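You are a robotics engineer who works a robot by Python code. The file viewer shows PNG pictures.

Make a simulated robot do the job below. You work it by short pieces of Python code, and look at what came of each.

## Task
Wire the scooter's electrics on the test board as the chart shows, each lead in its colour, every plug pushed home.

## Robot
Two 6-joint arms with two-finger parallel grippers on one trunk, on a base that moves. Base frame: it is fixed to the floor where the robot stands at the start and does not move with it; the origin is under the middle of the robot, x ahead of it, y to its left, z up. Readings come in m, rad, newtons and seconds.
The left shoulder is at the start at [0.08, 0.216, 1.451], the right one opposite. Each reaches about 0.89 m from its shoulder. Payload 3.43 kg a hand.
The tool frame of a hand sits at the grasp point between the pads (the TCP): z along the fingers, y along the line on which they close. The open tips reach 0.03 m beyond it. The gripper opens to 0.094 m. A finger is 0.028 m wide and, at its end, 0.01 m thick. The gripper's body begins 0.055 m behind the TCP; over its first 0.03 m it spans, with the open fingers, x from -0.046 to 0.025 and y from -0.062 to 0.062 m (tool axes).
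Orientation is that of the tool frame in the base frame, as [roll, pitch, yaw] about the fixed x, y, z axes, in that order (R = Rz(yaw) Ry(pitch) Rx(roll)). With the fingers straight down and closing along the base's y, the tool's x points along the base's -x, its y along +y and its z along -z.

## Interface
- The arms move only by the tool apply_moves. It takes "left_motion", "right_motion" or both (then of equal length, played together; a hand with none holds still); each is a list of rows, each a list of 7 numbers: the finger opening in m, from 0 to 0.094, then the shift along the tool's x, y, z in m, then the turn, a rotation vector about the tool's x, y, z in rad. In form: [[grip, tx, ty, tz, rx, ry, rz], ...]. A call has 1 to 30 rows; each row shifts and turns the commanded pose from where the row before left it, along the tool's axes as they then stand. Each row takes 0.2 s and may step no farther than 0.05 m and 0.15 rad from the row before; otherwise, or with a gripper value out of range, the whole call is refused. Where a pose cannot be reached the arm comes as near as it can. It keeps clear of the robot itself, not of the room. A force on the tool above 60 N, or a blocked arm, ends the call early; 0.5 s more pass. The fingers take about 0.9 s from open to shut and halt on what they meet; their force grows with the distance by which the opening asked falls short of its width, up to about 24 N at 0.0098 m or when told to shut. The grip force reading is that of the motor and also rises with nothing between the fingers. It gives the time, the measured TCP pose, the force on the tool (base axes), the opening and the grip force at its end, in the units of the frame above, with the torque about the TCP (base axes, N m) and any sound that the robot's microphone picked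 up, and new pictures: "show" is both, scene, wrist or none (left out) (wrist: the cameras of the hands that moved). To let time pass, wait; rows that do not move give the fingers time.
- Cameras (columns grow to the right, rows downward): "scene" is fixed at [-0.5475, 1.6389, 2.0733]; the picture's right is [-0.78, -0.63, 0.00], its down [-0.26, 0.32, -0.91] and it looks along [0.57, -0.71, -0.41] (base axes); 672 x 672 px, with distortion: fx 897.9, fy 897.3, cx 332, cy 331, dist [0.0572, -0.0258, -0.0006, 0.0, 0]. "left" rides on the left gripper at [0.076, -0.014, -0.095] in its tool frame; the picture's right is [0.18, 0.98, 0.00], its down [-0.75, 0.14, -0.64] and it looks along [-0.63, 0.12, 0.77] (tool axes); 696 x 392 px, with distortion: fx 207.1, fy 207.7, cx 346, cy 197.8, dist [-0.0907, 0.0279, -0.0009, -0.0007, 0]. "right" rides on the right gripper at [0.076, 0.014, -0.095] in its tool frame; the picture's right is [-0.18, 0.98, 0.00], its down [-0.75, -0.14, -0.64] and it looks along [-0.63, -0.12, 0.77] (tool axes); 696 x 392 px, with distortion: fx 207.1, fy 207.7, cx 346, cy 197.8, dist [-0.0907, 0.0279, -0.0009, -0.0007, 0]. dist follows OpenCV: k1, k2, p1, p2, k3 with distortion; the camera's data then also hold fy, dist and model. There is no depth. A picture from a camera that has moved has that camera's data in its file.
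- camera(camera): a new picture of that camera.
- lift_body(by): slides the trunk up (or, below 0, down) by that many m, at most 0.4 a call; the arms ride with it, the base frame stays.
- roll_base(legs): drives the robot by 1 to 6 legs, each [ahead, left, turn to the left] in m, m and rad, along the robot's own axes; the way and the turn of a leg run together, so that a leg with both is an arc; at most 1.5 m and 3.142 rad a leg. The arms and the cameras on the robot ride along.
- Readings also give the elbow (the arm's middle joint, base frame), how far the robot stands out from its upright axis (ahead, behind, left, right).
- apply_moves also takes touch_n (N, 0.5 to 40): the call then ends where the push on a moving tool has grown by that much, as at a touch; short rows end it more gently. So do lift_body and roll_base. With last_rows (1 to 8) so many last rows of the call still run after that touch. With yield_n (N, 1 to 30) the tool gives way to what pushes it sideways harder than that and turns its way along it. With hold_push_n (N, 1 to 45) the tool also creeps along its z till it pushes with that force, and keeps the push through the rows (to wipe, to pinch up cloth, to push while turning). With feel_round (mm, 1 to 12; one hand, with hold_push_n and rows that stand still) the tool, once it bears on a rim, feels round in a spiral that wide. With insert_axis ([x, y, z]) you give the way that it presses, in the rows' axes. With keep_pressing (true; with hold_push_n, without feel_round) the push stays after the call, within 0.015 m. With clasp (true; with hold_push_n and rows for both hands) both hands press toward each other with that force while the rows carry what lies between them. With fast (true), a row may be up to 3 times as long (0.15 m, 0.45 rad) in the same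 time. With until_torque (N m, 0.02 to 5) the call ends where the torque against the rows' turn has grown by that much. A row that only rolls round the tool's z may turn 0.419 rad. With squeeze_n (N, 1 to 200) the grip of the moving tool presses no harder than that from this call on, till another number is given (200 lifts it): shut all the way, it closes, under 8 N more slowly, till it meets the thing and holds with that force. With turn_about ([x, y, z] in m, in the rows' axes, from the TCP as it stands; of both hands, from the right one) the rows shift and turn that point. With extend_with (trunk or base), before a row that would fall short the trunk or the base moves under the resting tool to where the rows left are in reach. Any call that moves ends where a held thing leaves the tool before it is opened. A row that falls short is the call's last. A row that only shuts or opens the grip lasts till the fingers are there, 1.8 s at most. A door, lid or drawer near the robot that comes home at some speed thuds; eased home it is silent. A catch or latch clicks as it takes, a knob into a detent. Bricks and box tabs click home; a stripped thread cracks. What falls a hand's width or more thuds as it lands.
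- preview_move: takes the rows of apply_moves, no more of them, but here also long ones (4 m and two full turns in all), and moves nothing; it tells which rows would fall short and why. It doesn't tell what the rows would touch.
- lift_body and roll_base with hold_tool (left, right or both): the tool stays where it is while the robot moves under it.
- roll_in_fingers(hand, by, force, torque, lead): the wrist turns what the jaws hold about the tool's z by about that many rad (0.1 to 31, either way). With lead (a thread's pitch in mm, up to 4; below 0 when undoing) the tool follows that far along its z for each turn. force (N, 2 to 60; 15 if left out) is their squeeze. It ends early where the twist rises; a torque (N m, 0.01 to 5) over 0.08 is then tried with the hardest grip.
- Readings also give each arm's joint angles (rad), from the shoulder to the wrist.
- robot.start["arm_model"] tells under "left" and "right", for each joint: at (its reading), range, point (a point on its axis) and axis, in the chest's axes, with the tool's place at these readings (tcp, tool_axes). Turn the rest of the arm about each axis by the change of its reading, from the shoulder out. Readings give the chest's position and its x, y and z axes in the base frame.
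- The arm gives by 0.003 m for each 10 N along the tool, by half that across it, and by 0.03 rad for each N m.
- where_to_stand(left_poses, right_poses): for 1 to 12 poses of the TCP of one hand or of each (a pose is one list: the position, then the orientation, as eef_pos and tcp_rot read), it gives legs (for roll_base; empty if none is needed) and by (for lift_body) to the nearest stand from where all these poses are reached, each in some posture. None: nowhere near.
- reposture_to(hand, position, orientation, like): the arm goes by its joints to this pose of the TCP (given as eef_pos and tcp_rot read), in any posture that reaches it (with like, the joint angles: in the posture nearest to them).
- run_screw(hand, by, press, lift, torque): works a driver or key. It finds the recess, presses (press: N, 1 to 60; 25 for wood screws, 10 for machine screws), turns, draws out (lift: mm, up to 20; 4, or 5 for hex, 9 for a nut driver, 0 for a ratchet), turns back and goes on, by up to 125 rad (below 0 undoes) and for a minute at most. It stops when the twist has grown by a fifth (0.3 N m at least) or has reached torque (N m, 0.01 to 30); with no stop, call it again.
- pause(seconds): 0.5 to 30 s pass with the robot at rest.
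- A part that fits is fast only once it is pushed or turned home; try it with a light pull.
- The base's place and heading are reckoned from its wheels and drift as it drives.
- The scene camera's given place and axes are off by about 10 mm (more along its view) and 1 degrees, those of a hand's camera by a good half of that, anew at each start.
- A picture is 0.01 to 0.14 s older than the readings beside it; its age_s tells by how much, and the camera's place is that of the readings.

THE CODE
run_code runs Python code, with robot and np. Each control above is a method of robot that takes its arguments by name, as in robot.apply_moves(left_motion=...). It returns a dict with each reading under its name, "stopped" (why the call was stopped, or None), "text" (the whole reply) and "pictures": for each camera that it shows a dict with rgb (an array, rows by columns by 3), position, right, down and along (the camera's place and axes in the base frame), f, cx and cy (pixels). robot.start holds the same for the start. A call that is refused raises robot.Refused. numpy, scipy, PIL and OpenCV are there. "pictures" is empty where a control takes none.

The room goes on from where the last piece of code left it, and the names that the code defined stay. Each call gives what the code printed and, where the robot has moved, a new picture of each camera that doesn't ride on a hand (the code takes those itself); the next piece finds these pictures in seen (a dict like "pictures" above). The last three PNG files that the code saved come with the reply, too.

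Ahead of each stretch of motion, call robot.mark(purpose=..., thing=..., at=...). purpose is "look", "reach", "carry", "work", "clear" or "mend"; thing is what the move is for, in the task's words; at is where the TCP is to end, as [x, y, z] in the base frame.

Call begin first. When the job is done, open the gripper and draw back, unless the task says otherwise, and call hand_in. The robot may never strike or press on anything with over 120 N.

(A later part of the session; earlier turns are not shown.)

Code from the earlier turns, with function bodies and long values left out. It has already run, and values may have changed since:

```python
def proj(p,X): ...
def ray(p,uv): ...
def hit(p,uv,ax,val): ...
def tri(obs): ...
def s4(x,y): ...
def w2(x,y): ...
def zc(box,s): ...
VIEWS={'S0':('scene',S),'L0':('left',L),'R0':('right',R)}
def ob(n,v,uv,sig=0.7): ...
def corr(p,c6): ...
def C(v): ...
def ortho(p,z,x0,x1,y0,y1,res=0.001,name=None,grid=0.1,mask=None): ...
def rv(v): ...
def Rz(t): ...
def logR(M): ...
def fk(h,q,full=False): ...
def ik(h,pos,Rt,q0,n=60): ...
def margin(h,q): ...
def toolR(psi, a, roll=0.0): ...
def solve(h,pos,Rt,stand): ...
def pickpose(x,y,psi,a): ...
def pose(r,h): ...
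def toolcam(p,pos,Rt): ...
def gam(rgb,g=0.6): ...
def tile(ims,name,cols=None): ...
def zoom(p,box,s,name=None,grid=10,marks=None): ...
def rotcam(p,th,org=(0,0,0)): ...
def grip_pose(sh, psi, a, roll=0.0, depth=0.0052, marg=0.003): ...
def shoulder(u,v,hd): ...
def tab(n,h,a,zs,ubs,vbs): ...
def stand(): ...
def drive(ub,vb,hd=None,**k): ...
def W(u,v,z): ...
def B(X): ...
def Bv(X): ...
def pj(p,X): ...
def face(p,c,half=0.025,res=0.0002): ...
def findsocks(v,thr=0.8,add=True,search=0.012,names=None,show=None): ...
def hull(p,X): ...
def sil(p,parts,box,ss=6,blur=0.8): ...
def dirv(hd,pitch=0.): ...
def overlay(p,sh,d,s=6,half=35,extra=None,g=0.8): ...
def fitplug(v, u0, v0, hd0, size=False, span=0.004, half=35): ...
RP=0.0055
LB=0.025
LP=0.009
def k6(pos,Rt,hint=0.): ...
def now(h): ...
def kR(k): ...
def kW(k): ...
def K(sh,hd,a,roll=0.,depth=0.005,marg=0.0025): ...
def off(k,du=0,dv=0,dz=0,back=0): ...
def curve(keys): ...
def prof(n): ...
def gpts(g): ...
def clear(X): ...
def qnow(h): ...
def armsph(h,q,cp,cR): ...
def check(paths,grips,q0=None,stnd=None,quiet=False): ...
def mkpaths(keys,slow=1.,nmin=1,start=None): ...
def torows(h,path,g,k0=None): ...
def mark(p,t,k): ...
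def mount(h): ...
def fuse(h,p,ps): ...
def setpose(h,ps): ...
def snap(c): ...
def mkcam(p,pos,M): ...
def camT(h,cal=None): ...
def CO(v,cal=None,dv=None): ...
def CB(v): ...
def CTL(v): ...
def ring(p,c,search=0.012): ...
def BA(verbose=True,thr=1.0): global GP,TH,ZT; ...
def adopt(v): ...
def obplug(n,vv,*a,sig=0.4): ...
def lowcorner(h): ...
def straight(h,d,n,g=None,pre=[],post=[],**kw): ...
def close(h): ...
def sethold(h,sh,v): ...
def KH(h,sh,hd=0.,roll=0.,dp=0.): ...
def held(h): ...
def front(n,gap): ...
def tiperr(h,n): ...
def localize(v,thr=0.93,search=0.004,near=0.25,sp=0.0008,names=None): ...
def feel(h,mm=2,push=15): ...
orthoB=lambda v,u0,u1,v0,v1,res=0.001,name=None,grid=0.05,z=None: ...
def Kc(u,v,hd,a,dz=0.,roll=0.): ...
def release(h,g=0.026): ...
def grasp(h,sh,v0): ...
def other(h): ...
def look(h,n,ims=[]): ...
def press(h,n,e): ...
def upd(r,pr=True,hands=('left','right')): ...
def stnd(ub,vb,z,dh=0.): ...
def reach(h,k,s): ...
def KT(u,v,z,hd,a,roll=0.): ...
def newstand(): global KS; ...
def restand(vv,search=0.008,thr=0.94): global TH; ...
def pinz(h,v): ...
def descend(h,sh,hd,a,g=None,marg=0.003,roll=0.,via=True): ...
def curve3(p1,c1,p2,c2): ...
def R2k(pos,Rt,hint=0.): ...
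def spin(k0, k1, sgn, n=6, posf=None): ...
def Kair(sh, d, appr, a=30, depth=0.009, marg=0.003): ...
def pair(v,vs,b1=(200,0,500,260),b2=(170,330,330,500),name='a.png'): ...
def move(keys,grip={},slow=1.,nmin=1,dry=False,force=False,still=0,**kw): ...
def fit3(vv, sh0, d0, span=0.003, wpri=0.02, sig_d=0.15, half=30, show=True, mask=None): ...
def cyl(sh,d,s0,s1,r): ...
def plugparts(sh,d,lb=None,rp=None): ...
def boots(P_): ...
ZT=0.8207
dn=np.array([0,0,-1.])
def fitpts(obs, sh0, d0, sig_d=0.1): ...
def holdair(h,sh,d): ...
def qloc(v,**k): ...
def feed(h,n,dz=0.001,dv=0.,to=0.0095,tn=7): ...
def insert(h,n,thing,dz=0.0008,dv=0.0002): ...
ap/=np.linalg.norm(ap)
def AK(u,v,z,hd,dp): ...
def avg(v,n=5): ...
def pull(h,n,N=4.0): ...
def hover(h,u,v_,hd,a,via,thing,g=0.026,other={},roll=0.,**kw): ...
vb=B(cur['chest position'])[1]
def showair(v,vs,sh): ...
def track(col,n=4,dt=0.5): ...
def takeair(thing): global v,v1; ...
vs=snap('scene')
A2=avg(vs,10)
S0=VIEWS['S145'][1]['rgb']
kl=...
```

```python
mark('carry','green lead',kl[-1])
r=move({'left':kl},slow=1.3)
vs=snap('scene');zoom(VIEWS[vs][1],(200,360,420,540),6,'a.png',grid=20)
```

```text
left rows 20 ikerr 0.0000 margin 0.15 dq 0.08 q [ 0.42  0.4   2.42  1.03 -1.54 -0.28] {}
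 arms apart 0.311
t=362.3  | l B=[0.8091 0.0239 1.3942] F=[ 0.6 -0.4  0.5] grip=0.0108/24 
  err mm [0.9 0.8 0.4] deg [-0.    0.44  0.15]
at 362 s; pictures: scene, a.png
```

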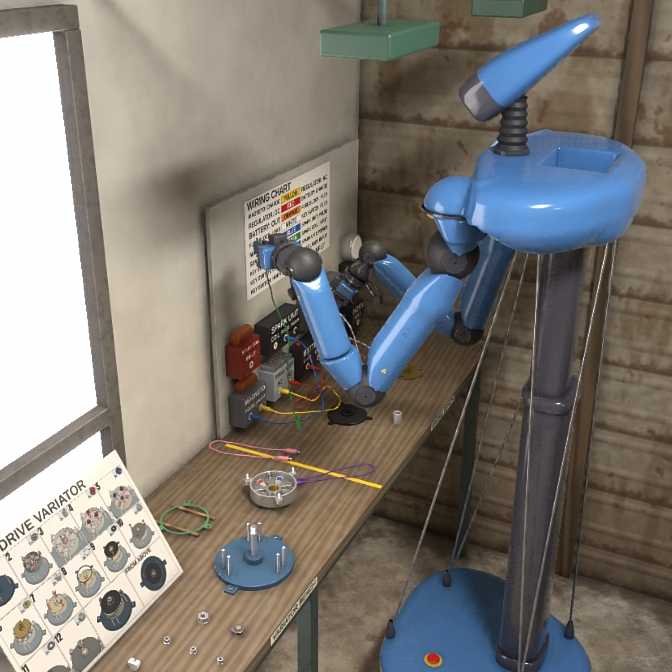

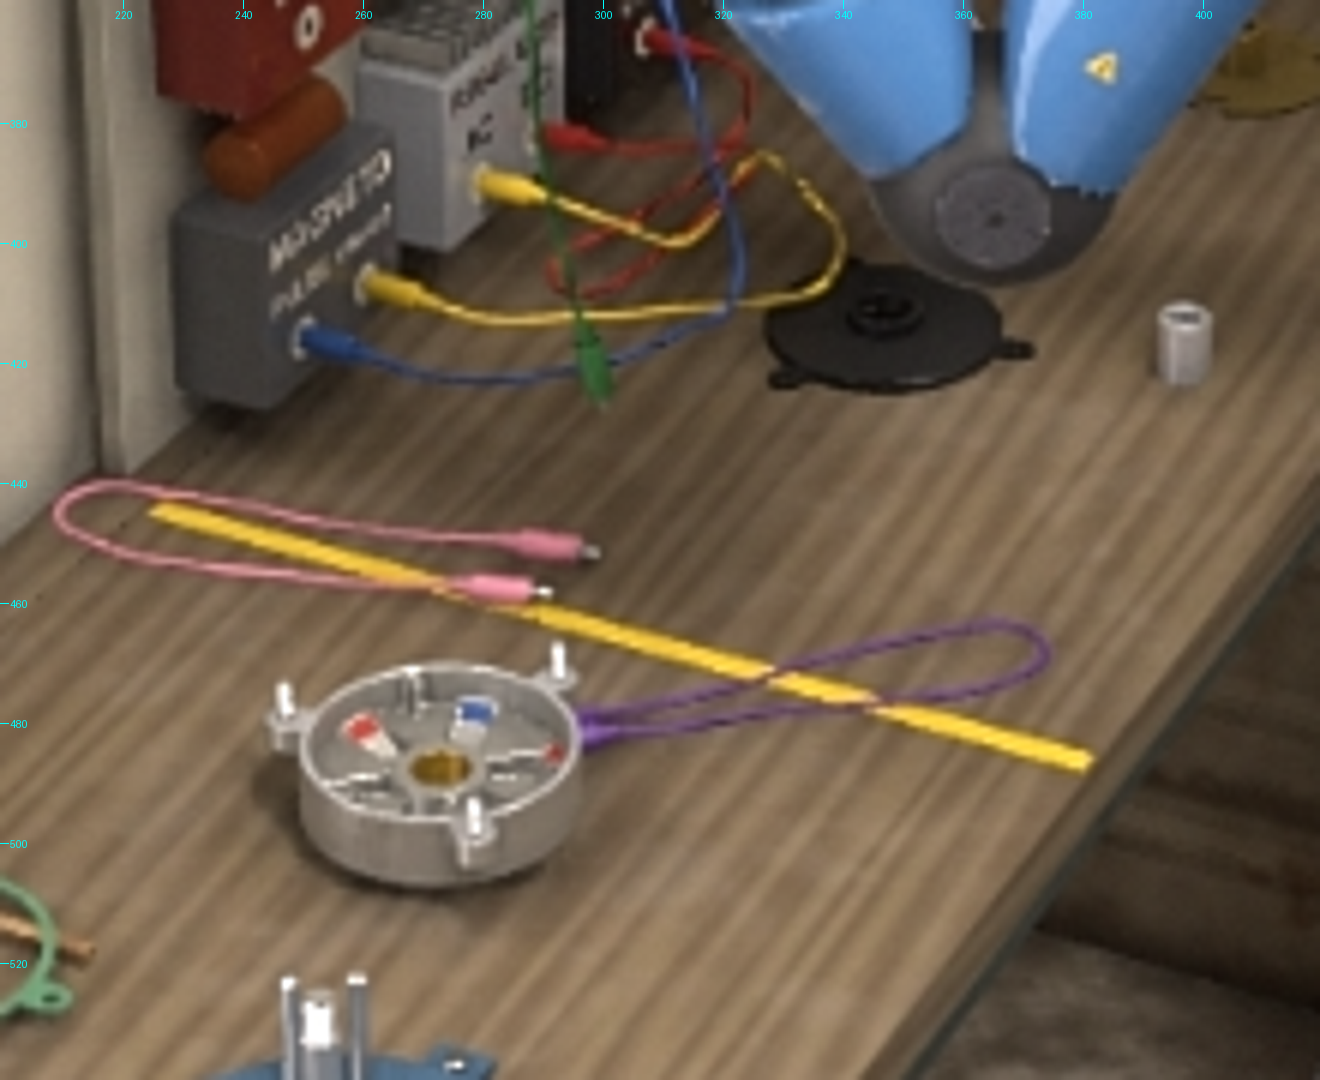

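```python
zA,vA=1.52,vb
kl=[AK(.875,-.07,1.485,-20,50),AK(.885,vA,zA,0,43)]
shB=np.array([.842,vA-.003,zA-.468]);kg=Kair(shB,dn,ap,depth=.008,marg=.0025);kp=off(kg,back=0);kp[:3]-=ap*.075
k0=now('right');kr=spin(k0,kp,+1,5,lambda t:k0[:3]+(kp[:3]-k0[:3])*t+np.array([-.015,0,.01])*np.sin(np.pi*t))
mark('carry','green lead',kl[-1])
r=move({'left':kl,'right':kr},{'right':0.04},slow=1.05)
upd(robot.pause(seconds=6))
v=snap('right');vs=snap('scene');qloc(v);showair(v,vs,shB)
```

```text
left rows 23 ikerr 0.0000 margin 0.08 dq 0.09 q [-0.65  0.9   2.19 -0.64 -1.79  0.03] {}
right rows 23 ikerr 0.0000 margin 0.29 dq 0.13 q [ 0.02 -0.09  2.09  0.79 -1.29  2.29] {}
 arms apart 0.120
t=368.1  | l B=[ 0.8465 -0.202   1.5181] F=[-0.1 -0.6  1.1] grip=0.0108/23 | r B=[ 0.7789 -0.2816  1.0825] F=[ 0.  -0.4  0.4] grip=0.0398/0 
  err mm [ 1.3 -1.2 -0.5] deg [ 0.13 -0.12  0.27]
  err mm [-0.8  0.1  1.3] deg [ 0.05 -0.1  -0.1 ]
t=374.1  | l B=[ 0.8464 -0.2021  1.518 ] F=[ 0.   0.6 -0.7] grip=0.0108/24 | r B=[ 0.779  -0.282   1.0825] F=[ 0.9  0.  -0.4] grip=0.0398/0 
[336.61    86.9454] [298.2603 337.8575]
at 374 s; pictures: scene, a.png
```

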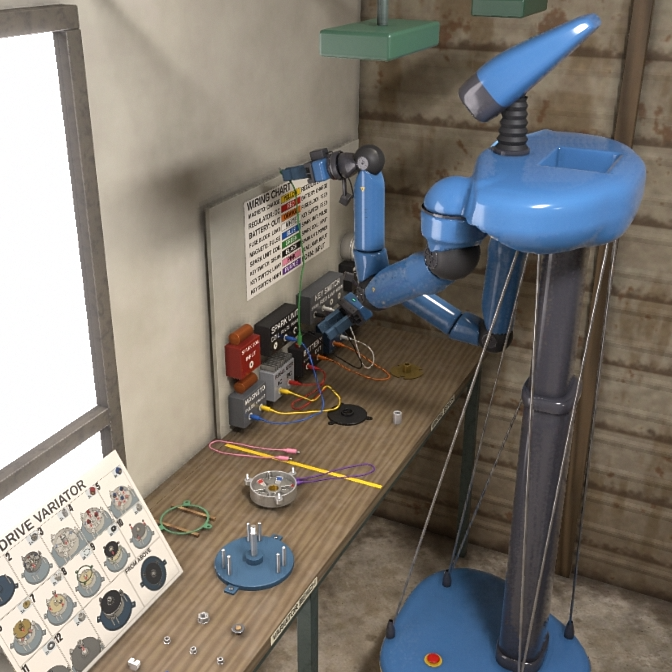

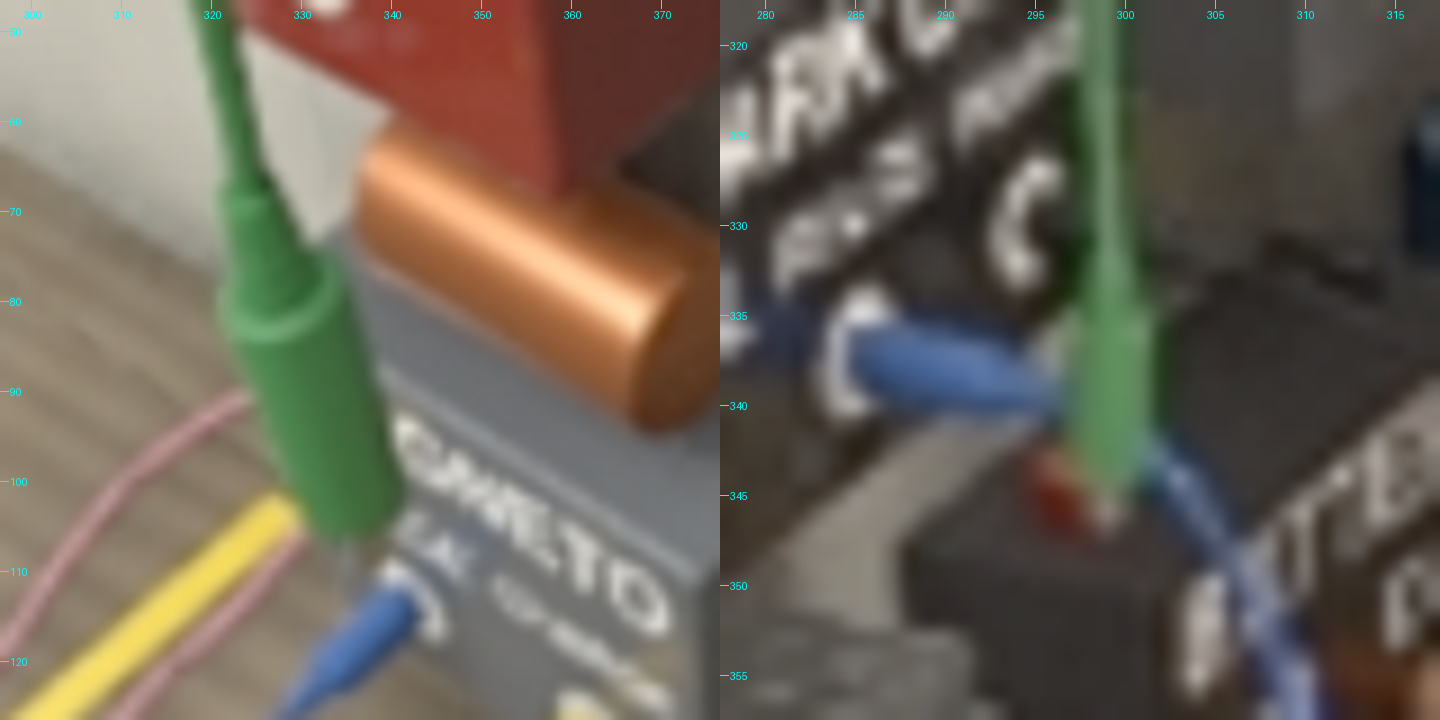

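```python
o1=[(v,-LB,(328,79.3),.5),(v,0,(335.2,102.3),.5),(v,LP,(337,108.5),1.5)]
shB,dB=fitpts(o1+[(vs,-LB,(299.3,335.2),.6),(vs,0,(299,343.6),.6),(vs,LP,(298.8,346.6),.8)],shB,dn)
takeair('green lead')
```

```text
sh [ 0.8381 -0.2015  1.0485] d [ 0.023 -0.013 -1.   ] res [ 0.1  0.1 -0.1 -0.4  0.2  0.4 -0.1  0.2  0.3  0.1  0.5  0.1  0.3 -0. ]
right rows 6 ikerr 0.0000 margin 0.49 dq 0.04 q [-0.16  0.03  1.95  0.68 -1.15  2.39] {}
 arms apart 0.119
t=375.9  | r B=[ 0.8228 -0.2196  1.0774] F=[ 0.9  0.3 -0.5] grip=0.0318/0 
  err mm [ 0.8  0.9 -0.2] deg [ 0.07 -0.06  0.03]
[342.0501 155.424 ] [347.9278 172.6978]
at 376 s; pictures: scene, a.png
```

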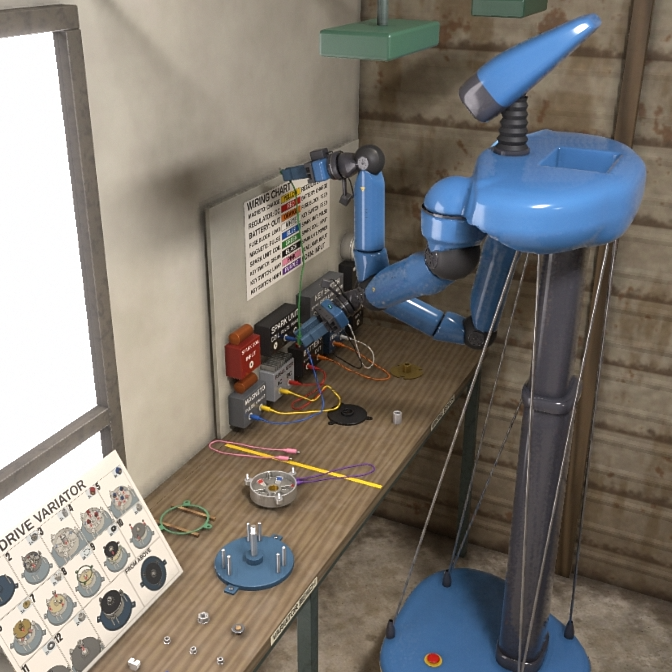

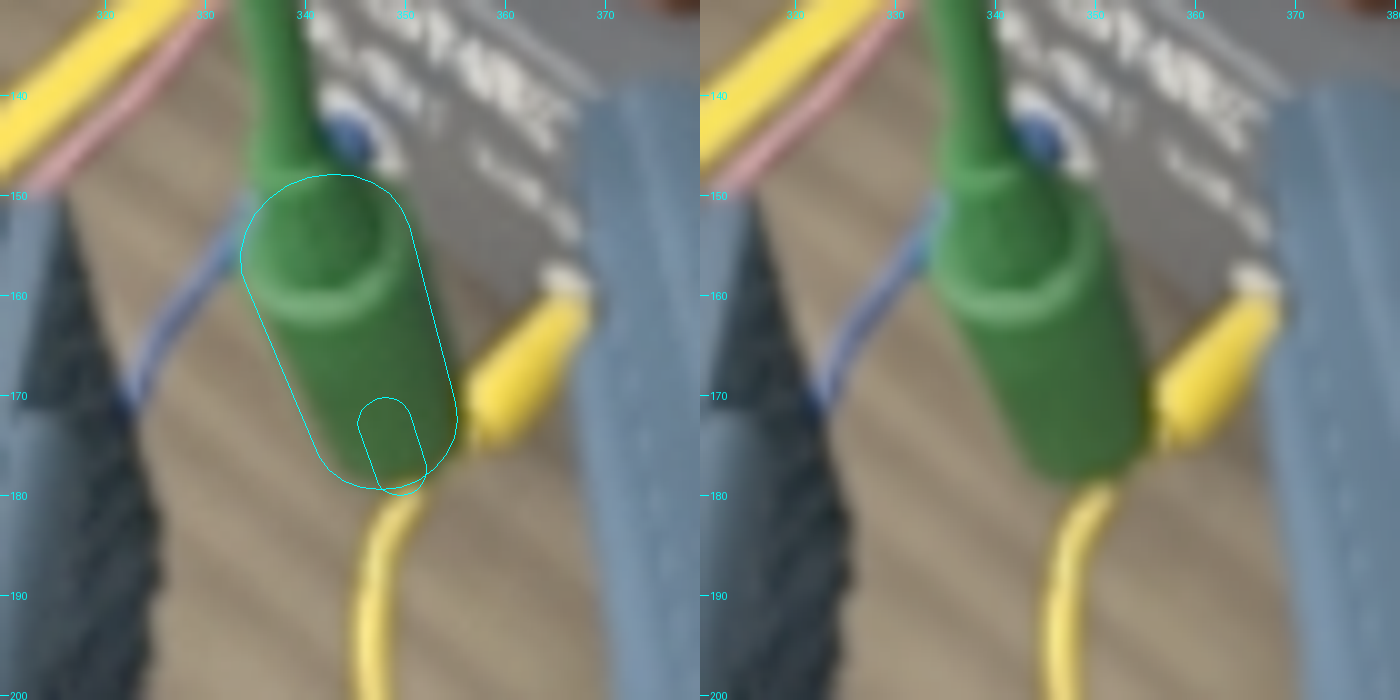

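```python
holdair('right',shB,dB);close('right')
v=snap('right');overlay(CB(v),*held('right'),g=.7,half=35,s=10).save('a.png')
def toboard(sock,kl,dry=True):
    k0=now('right');k1=KH('right',front(sock,0.03)+np.array([0,0,.012]));k2=KH('right',front(sock,0.008))
    kr=spin(k0,k1,-1,5,lambda t:k0[:3]+(k1[:3]-k0[:3])*t+np.array([-.015,0,.03])*np.sin(np.pi*t))+[k2]
    if dry: P_=move({'left':kl,'right':kr},dry=True);boots(P_)
    return kr
kl=[AK(.875,-.13,1.36,0,32),AK(.865,-.045,1.2,0,14),AK(.875,-.025,1.07,0,2)]
kr=toboard('su_coil',kl)
```

```text
in tool [-0.012  0.     0.036] [-0.8659  0.0011  0.5002] 30.012021343645866
t=376.7  | r B=[ 0.8229 -0.2207  1.0781] F=[-0.5  0.4 -0.1] grip=0.0109/24 
left rows 22 ikerr 0.0000 margin 0.17 dq 0.06 q [-0.11  0.17  2.06 -0.06 -1.63  0.09] {}
right rows 22 ikerr 0.0000 margin 0.39 dq 0.12 q [-0.43  0.34  1.67 -0.21 -1.52  0.39] {}
 arms apart 0.085
boots apart [0.4  0.38 0.36 0.34 0.32 0.3  0.28 0.26 0.25 0.24 0.23 0.22 0.22 0.21 0.21 0.21 0.21 0.2  0.2  0.2  0.2  0.21]
at 377 s; pictures: scene, a.png
```

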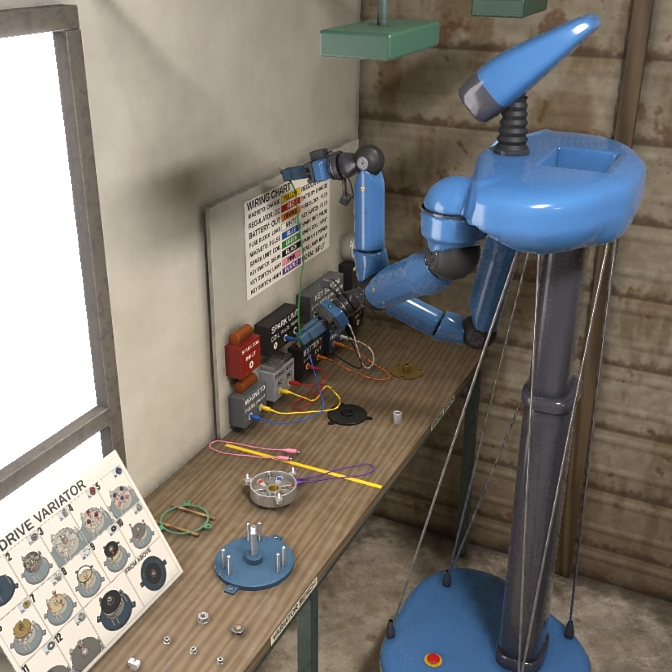

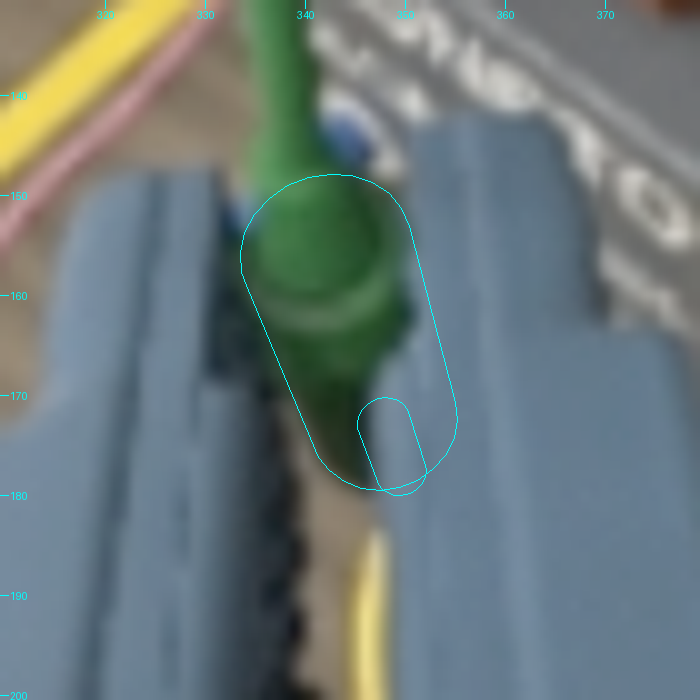

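```python
mark('carry','green lead',kr[-1])
r=move({'left':kl,'right':kr},still=1)
v=look('right','su_coil')
vl=snap('left');qloc(vl)
p=CB(v);c=pj(p,held('left')[0]);print(c)
if 30<c[0]<666 and 30<c[1]<362: overlay(p,*held('left'),g=.7,half=30,s=12).save('b.png')
```

```text
left rows 22 ikerr 0.0000 margin 0.17 dq 0.06 q [-0.11  0.17  2.06 -0.06 -1.63  0.09] {}
right rows 22 ikerr 0.0000 margin 0.39 dq 0.12 q [-0.43  0.34  1.67 -0.21 -1.52  0.39] {}
 arms apart 0.085
t=382.1  | l B=[ 0.8416 -0.0258  1.0944] F=[0.  0.6 0. ] grip=0.0108/24 | r B=[ 0.8789 -0.2211  1.0434] F=[ 0.7 -0.1  0.1] grip=0.0109/24 
  err mm [-2.4 -0.8 -0.6] deg [-0.04 -0.44 -0.27]
  err mm [0.3 1.1 0.1] deg [-0.08 -0.16 -0.28]
R210 coil_in [ 0.1 -0.1] 0.97
  local [ 0.1 -0.   0.1] cost 0.0
  pin tip minus socket (mm) [-8.5  0.4 -0.7] dir [ 1.    -0.001 -0.003]
[1010.0186  162.0507]
at 382 s; pictures: scene, a.png
```

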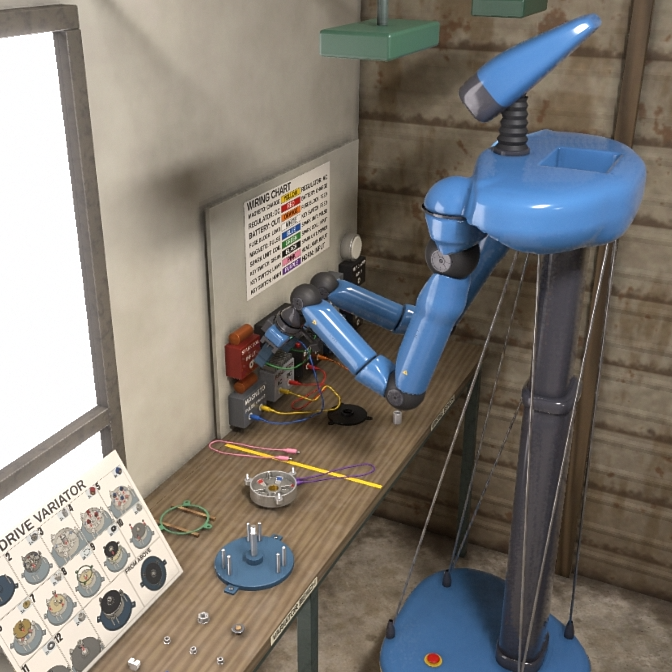

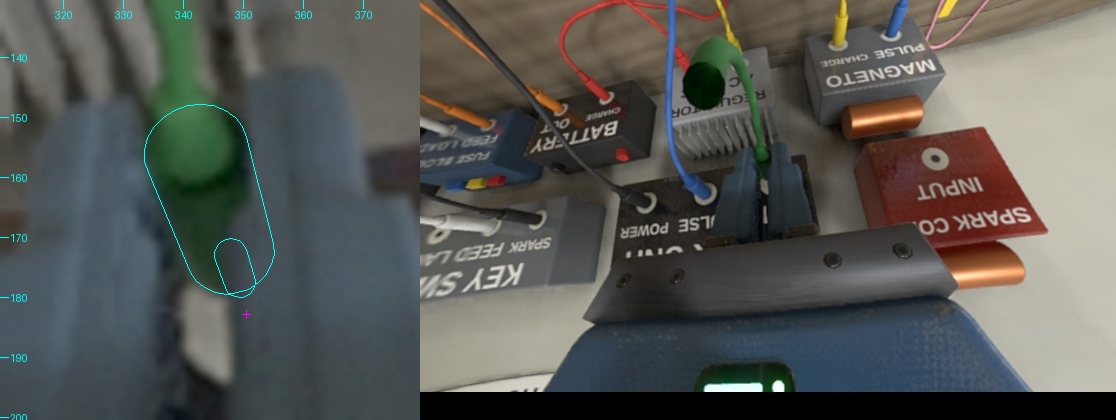

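```python
vs=snap('scene');zoom(gam(avg(vs,8),.75),(245,300,345,400),12,'a.png',grid=10,marks=[pj(CB(vs),CB(v)['position'])])
zoom(gam(VIEWS[vl][1]['rgb'],.8),(0,0,696,392),2,'b.png',grid=0)
```

```text
at 382 s; pictures: a.png, b.png
```

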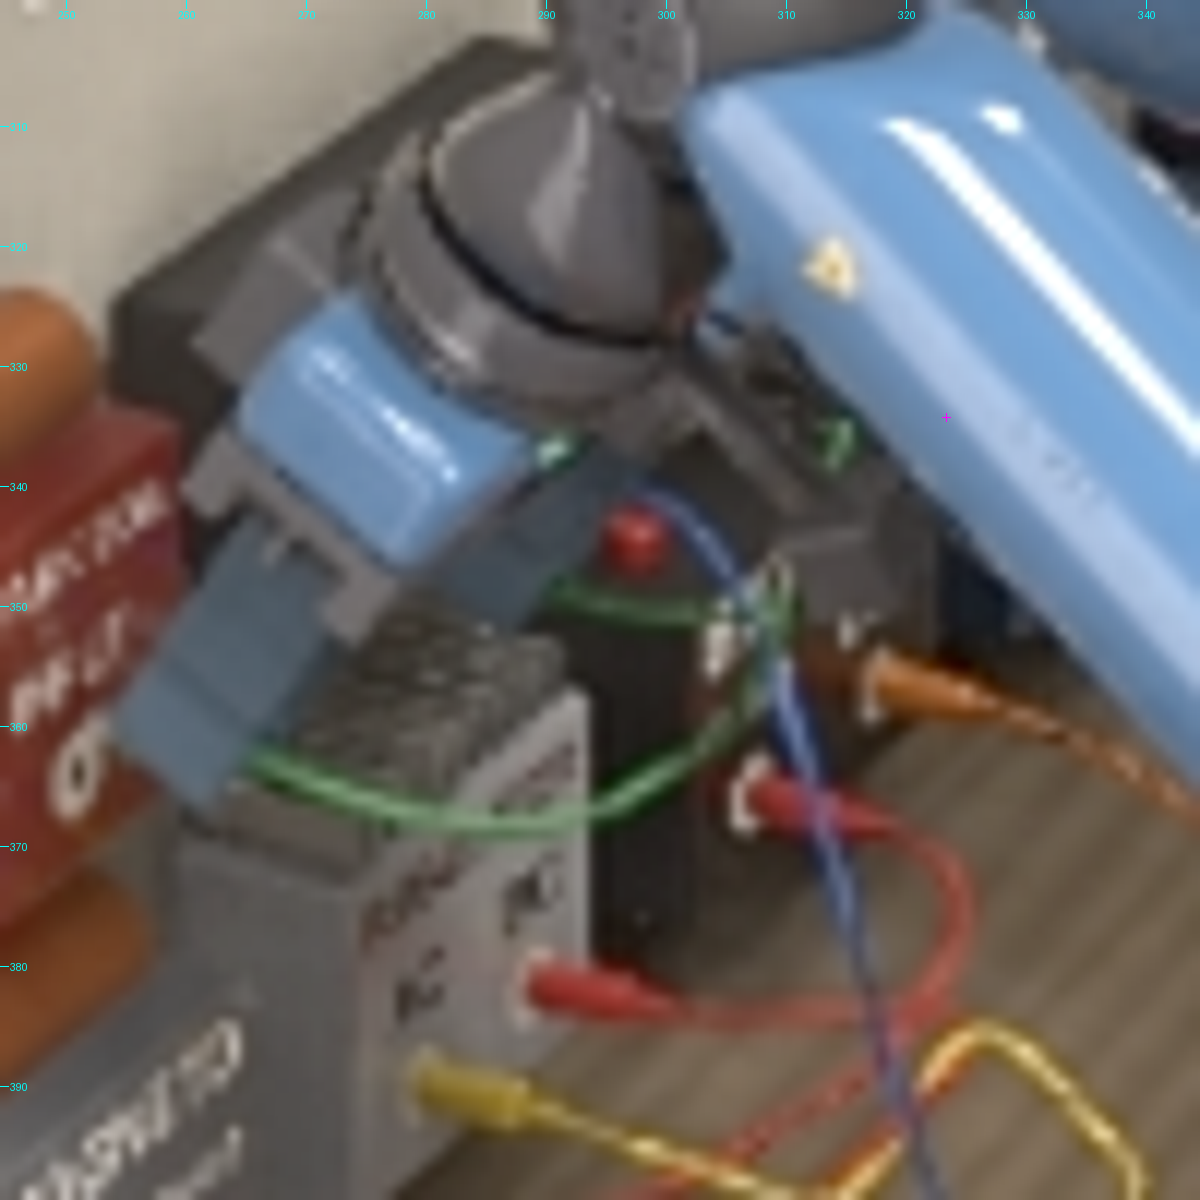

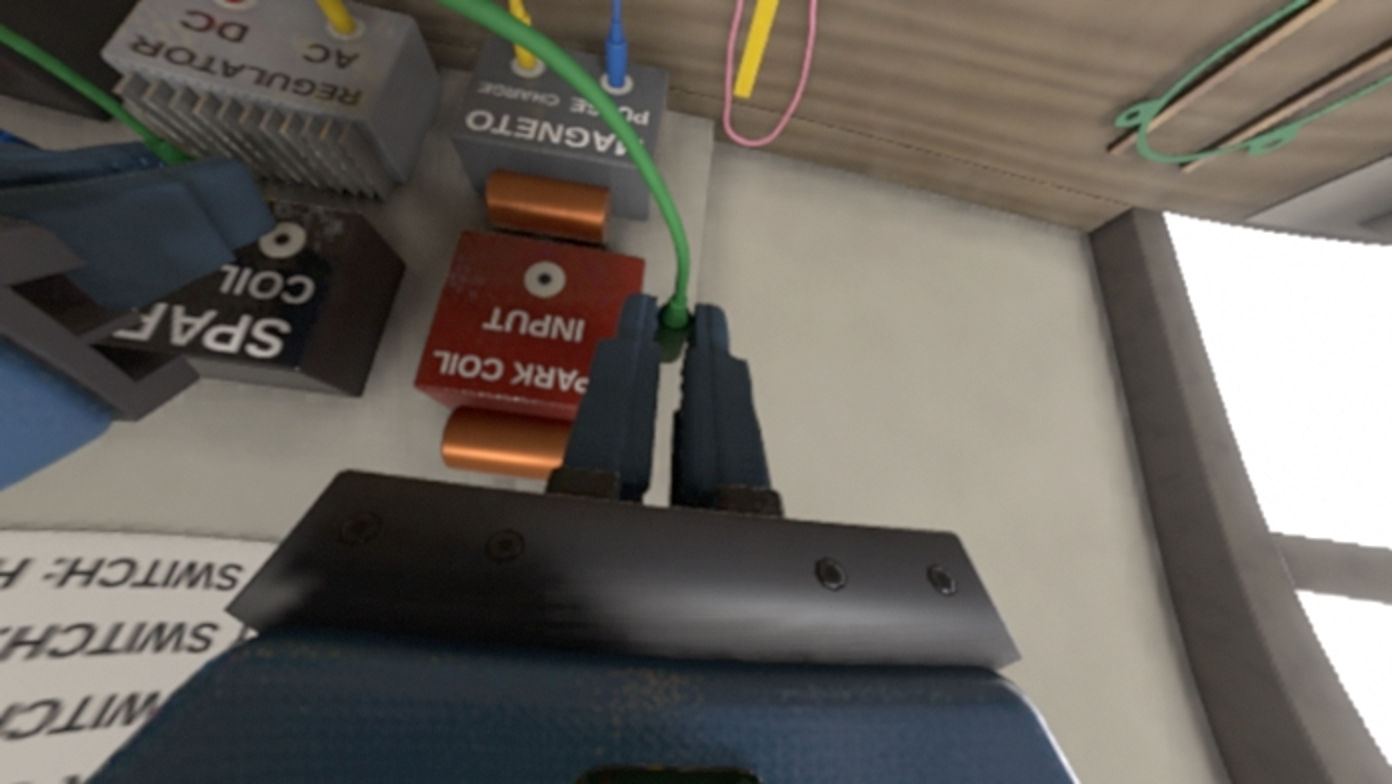

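```python
p=CB(v);print('right cam',p['position'].round(3),'left cam',CB(vl)['position'].round(3))
A1=avg(v);zoom(gam(A1,.7),(240,0,380,170),7,'a.png',grid=20)
for uv,w in(((338,120),6.5),((330,80),10),((320,52),17),((303,48),28),((285,80),42)):
    d=ray(p,uv);X=p['position']+d*(207*.004/w)/(d@p['along']);k=now('right');print(uv,X.round(3),'tool',(kR(k).T@(X-k[:3])).round(3),pj(CB(vs),X).round(1))
kL=now('left');kRr=now('right')
led=np.array([.028,0,-.10]);print('LED',pj(CB(vs),kL[:3]+kR(kL)@led),pj(CB(vs),kRr[:3]+kR(kRr)@led))
print('cams',pj(CB(vs),CB(vl)['position']),pj(CB(vs),p['position']))
A2=avg(vs,16);zoom(gam(A2,.6),(295,320,335,365),26,'b.png',grid=5)
```

```text
right cam [ 0.769 -0.208  1.088] left cam [ 0.73  -0.032  1.128]
(338, 120) [ 0.871 -0.221  0.998] tool [0.028 0.001 0.035] [291.9 355.4]
(330, 80) [ 0.829 -0.217  1.013] tool [0.057 0.005 0.001] [304.8 353.8]
(320, 52) [ 0.802 -0.215  1.037] tool [ 0.069  0.007 -0.033] [313.5 348.2]
(303, 48) [ 0.788 -0.215  1.056] tool [ 0.071  0.007 -0.056] [317.9 342.8]
(285, 80) [ 0.783 -0.215  1.069] tool [ 0.07   0.007 -0.071] [319.8 338.7]
LED [292.8546 334.9753] [313.7764 320.4823]
cams [306.1787 348.8417] [323.359  334.3164]
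at 382 s; pictures: a.png, b.png
```

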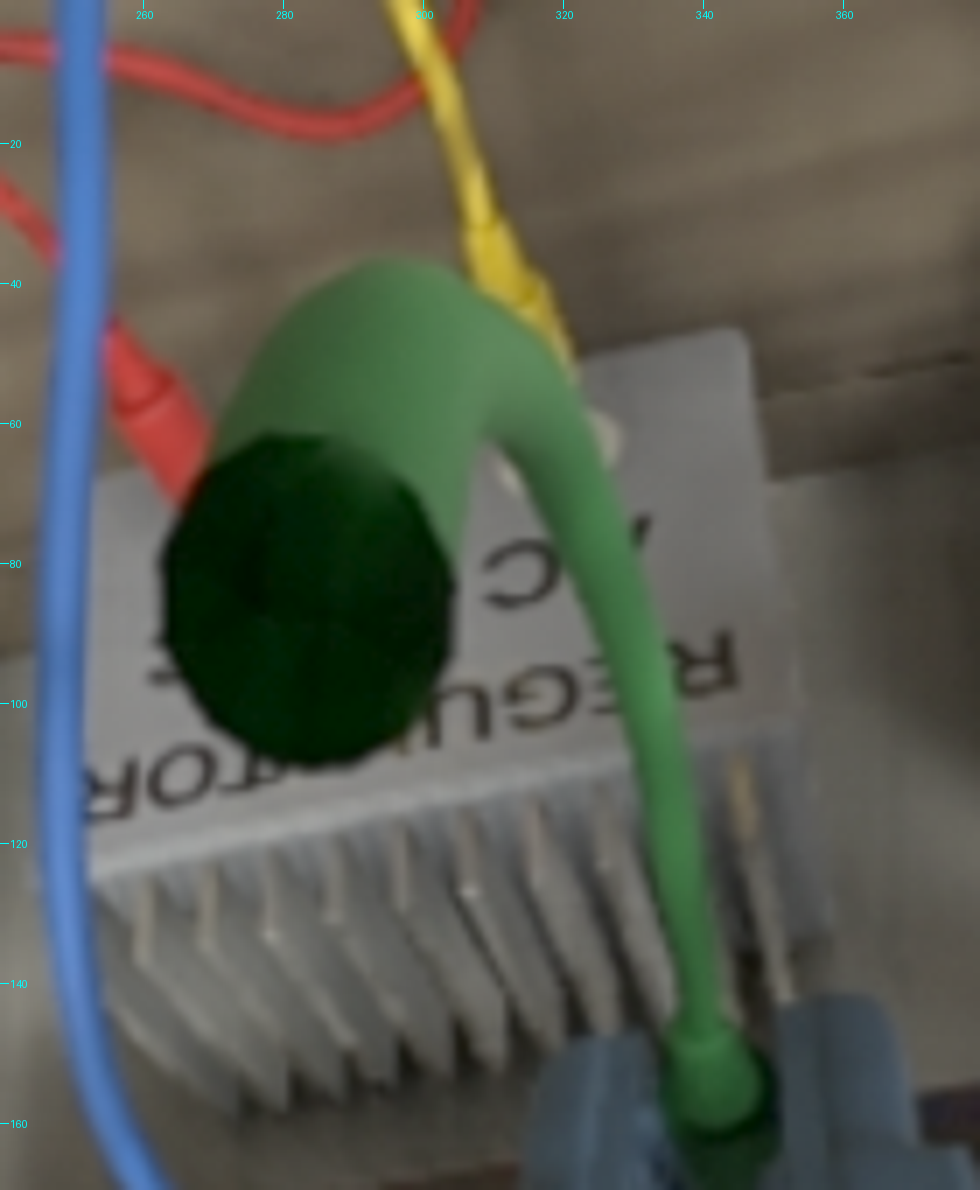

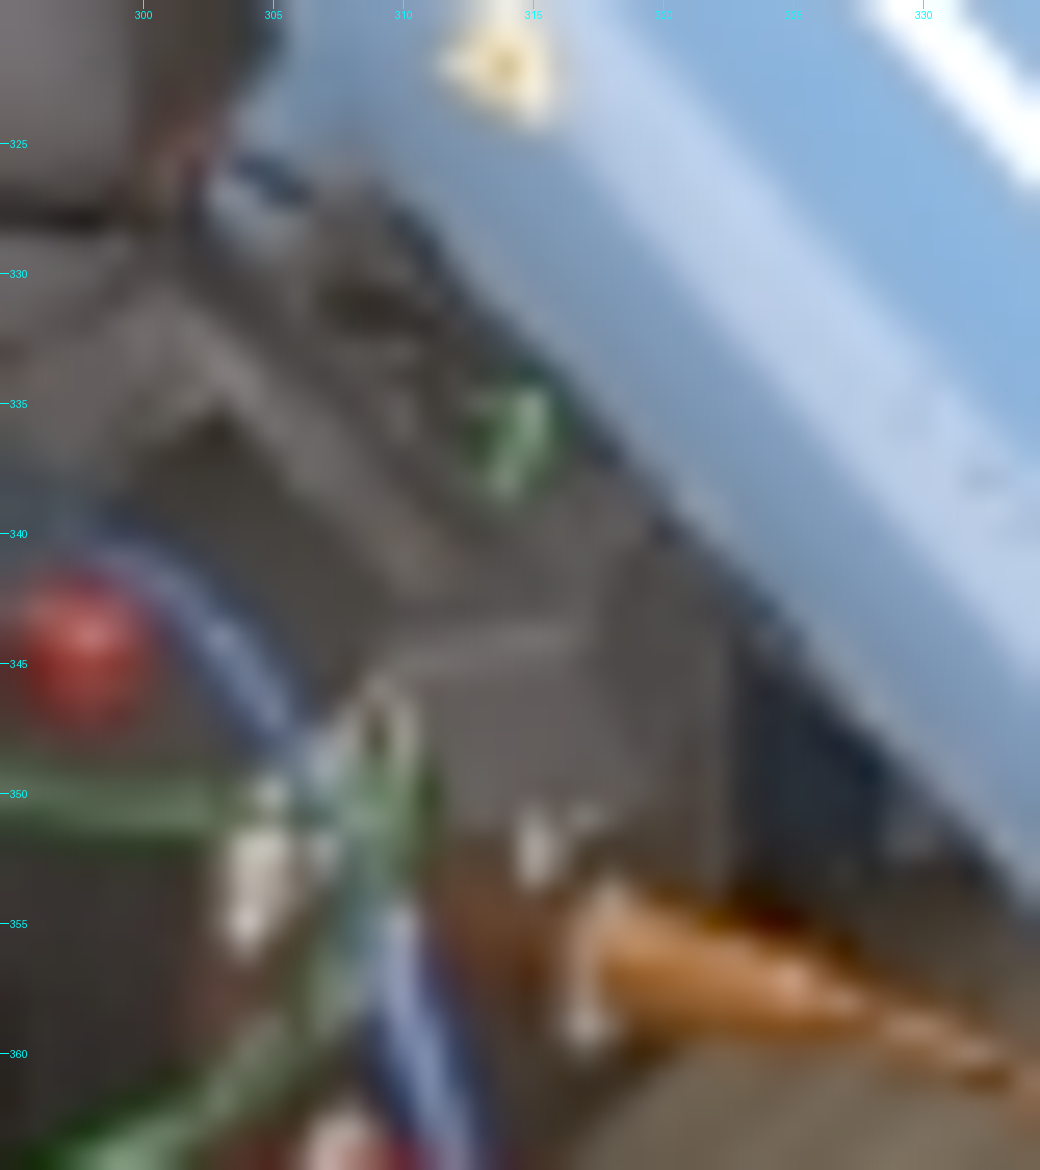

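```python
ok=insert2('right','su_coil','green lead');print(ok)
```

```text
pin tip minus socket (mm) [-8.5  0.4 -0.7] dir [ 1.    -0.001 -0.003]
t=384.7 stopped in row 11 (right hand): the force on the tool changed by as much as was asked; the | r B=[ 0.8907 -0.2226  1.0431] F=[ 0.   0.7 -0.7] grip=0.0107/24 
  pin tip minus socket (mm) [ 3.1  0.2 -0.2] dir [ 1.     0.001 -0.004]
t=386.4  | r B=[ 0.8964 -0.2214  1.0439] F=[-16.1   1.8  -1. ] grip=0.0107/23 ['heard: snap']
  pin tip minus socket (mm) [ 8.6  0.5 -0.4] dir [ 1.     0.002 -0.023]
  travel past the catch 5.5 mm
t=387.7  | r B=[ 0.8959 -0.2219  1.0444] F=[ 5.8  0.6 -1.8] grip=0.0107/24 
  pin tip minus socket (mm) [ 8.6  0.5 -0.3] dir [1.    0.001 0.003]
  mean pull [ 4.9  0.9 -2.1]
  HOLDS
R216 coil_in [-0.1  0.1] 0.96
  local [-0.1  0.  -0.1] cost 0.0
  pin tip minus socket (mm) [ 8.6  0.5 -0.4] dir [1.    0.001 0.003]
True
at 388 s; pictures: scene, a.png
```

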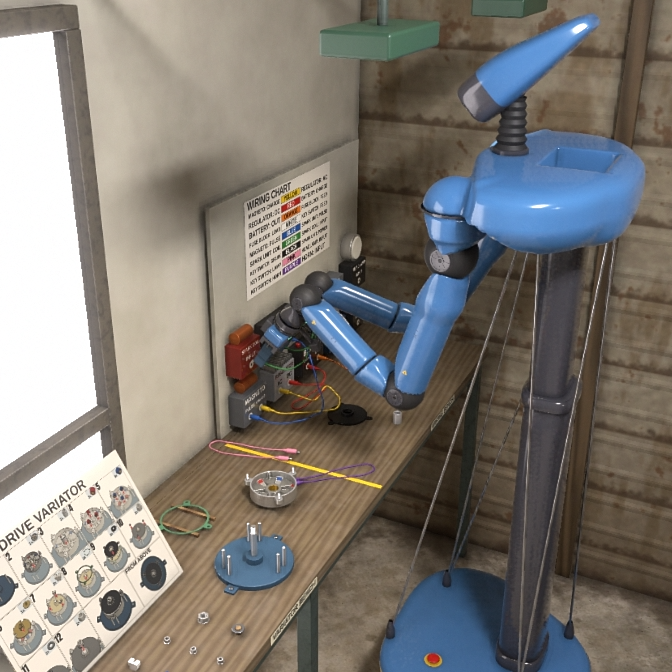

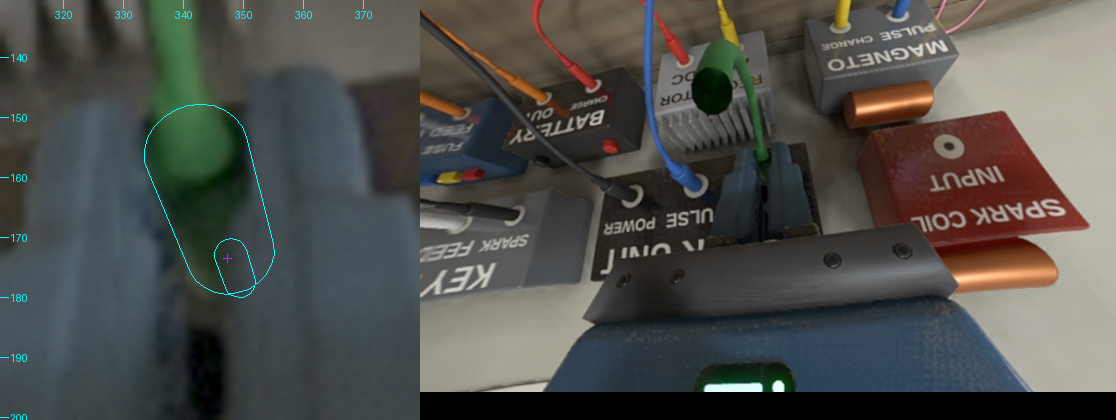

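```python
vA_=snap('right');qloc(vA_);vs0=snap('scene');S0=avg(vs0,6)
kb=off(now('right'),back=0.033,du=-0.004)
mark('clear','green lead',kb);release('right',0.026)
r=move({'right':[kb]},slow=1.5,nmin=3,still=1)
v=snap('right');qloc(v);vs=snap('scene')
tile([zoom(gam(VIEWS[vA_][1]['rgb'],.7),(200,0,450,250),3,grid=50),zoom(gam(VIEWS[v][1]['rgb'],.7),(200,0,450,250),3,grid=50)],'a.png')
tile([zoom(gam(S0,.7),(255,310,335,390),10,grid=10),zoom(gam(avg(vs,6),.7),(255,310,335,390),10,grid=10)],'b.png')
for uv,w in(((335,100),8),((328,65),13),((312,50),21),((293,88),42)):
    p=CB(vA_);d=ray(p,uv);X=p['position']+d*(207*.004/w)/(d@p['along']);print(X.round(3),pj(CB(v),X).round(0),((X-CB(v)['position'])@CB(v)['along']).round(3))
```

```text
t=389.6  | r B=[ 0.8957 -0.2221  1.0447] F=[-0.3 -0.4 -0.1] grip=0.0257/0 
right rows 3 ikerr 0.0000 margin 0.40 dq 0.06 q [-0.44  0.35  1.73 -0.22 -1.6   0.38] {('fing', 'upbox'): (0.0076, 0)}
 arms apart 0.080
t=390.6  | r B=[ 0.871  -0.2205  1.0701] F=[-0.1 -0.4 -0.3] grip=0.0257/0 
  err mm [-3.4  1.  -1.3] deg [0.13 0.03 0.1 ]
[ 0.865 -0.218  1.005] [339.  98.] 0.136
[ 0.831 -0.215  1.026] [337.  74.] 0.096
[ 0.812 -0.215  1.046] [331.  68.] 0.072
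[ 0.8   -0.214  1.07 ] [331.  89.] 0.052
at 392 s; pictures: scene, a.png, b.png
```

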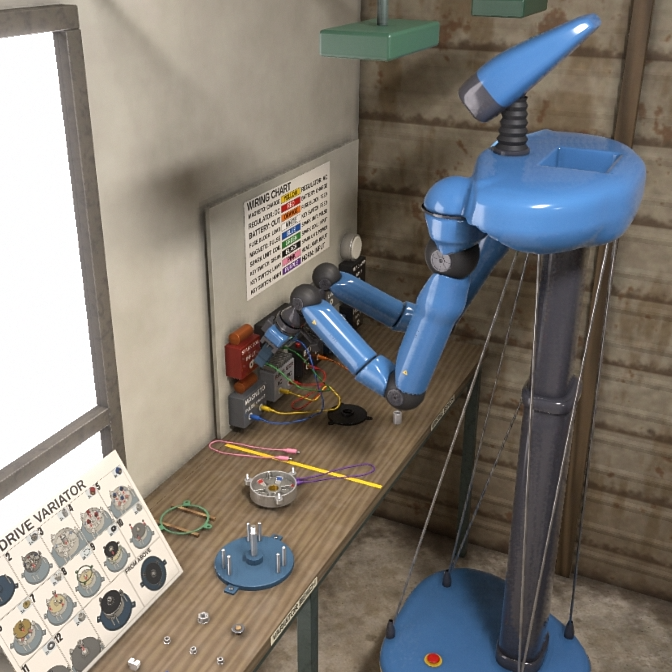

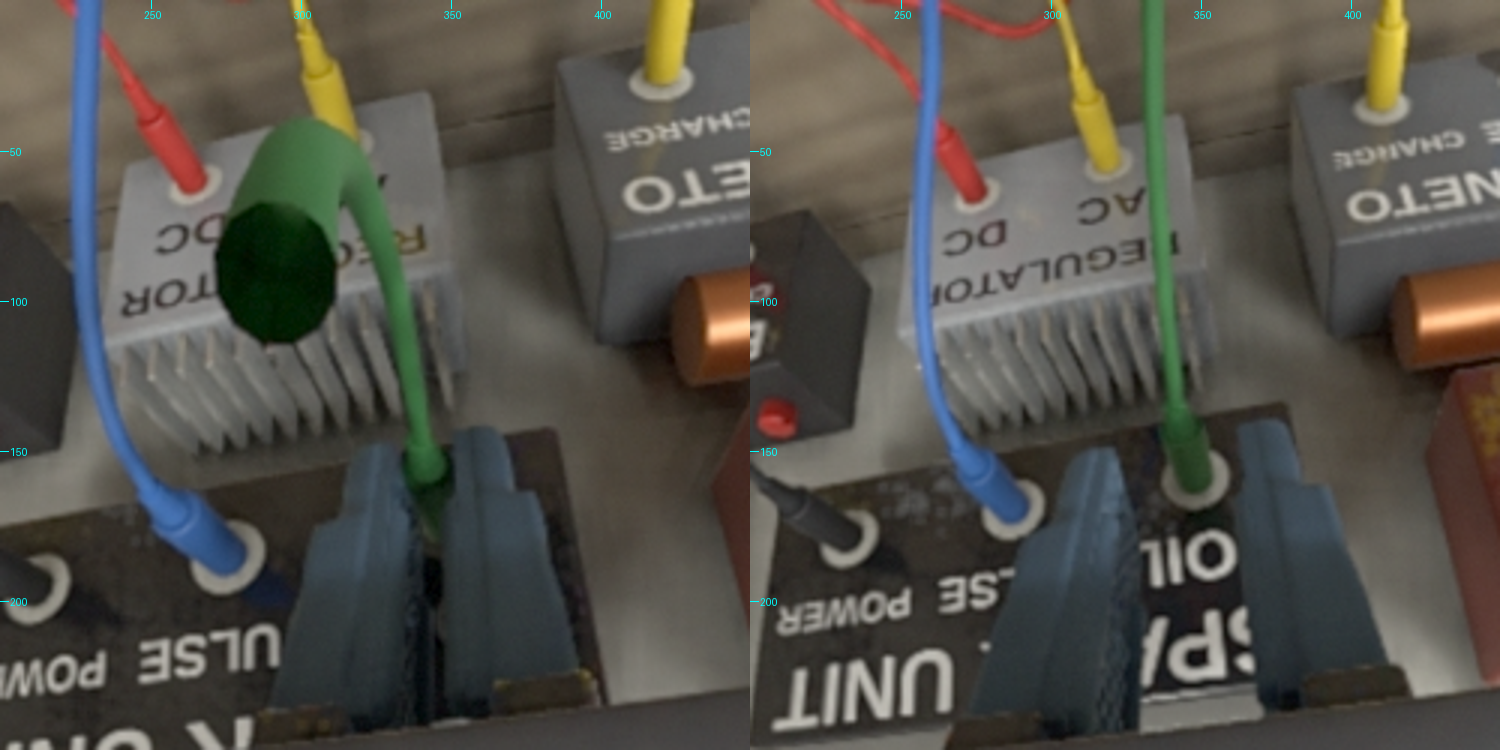

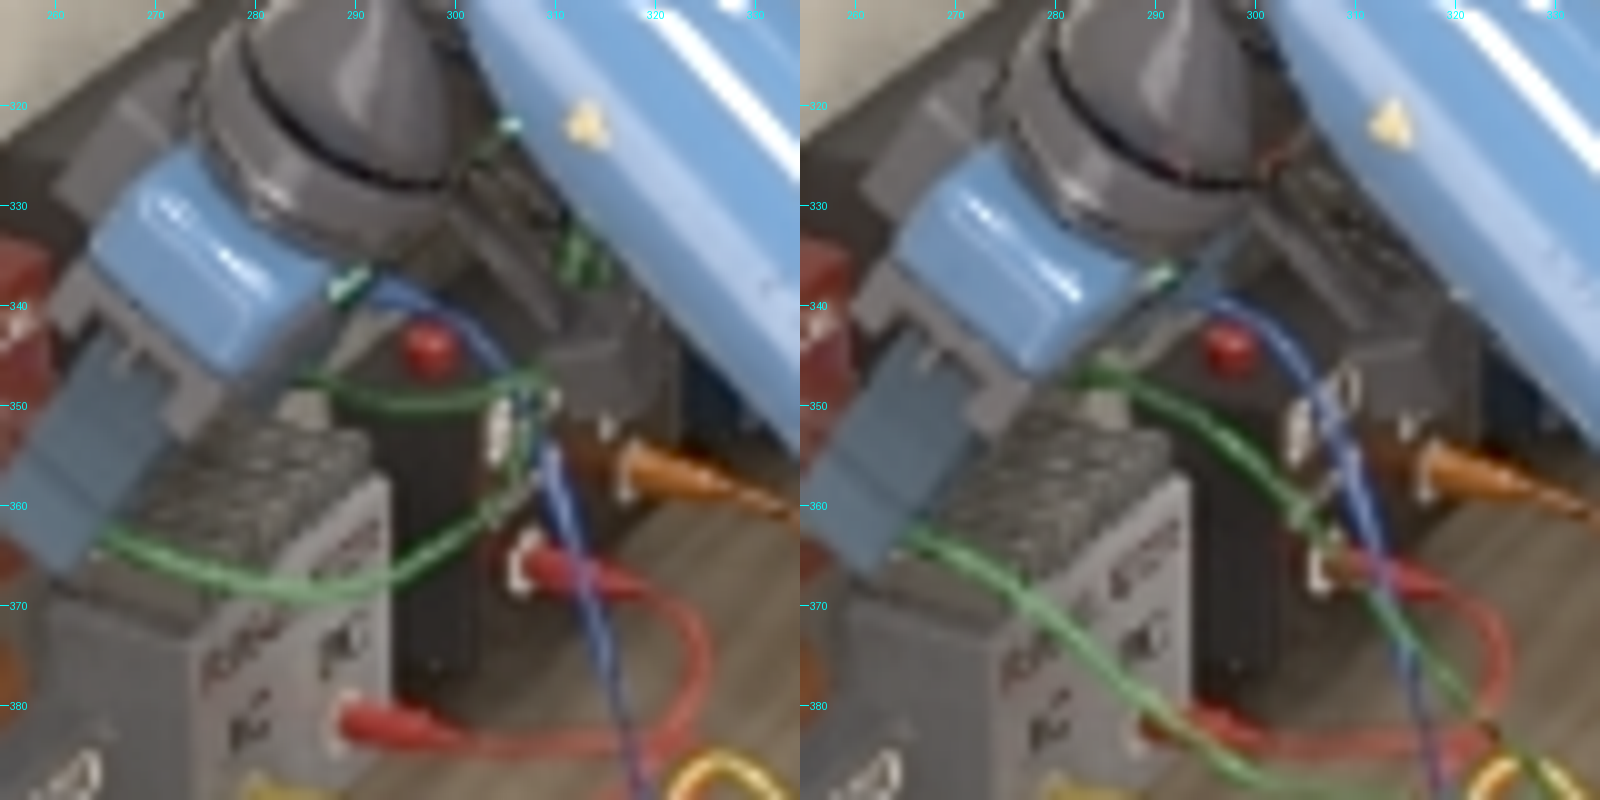

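```python
kw=KT(0.81,-0.34,1.105,10,33)
k2=KH('left',front('coil_in',0.008));kl=[KH('left',front('coil_in',0.022)+np.array([0,.022,.016]),0,0,1),k2]
mark('carry','green lead',k2)
r=move({'left':kl,'right':[kw]},slow=1.8,still=1)
v=look('left','coil_in')
```

```text
left rows 8 ikerr 0.0000 margin 0.38 dq 0.05 q [-0.26  0.24  1.8  -0.13 -1.49  0.23] {}
right rows 8 ikerr 0.0000 margin 0.29 dq 0.07 q [-0.16  0.12  2.17  0.01 -1.71 -0.01] {}
 arms apart 0.083
t=394.2  | l B=[ 0.8759 -0.0921  1.045 ] F=[ 0.2  0.5 -0.1] grip=0.0108/24 | r B=[ 0.8122 -0.3398  1.1059] F=[-0.   0.3  0.2] grip=0.0257/0 
  err mm [-1.  -1.9  0.8] deg [ 0.11  0.3  -0.13]
  err mm [2.2 0.2 0.9] deg [-0.36  0.   -0.27]
L221 
  no rings
  pin tip minus socket (mm) [-8.6 -1.5  0. ] dir [1.    0.003 0.005]
at 394 s; pictures: scene, a.png
```

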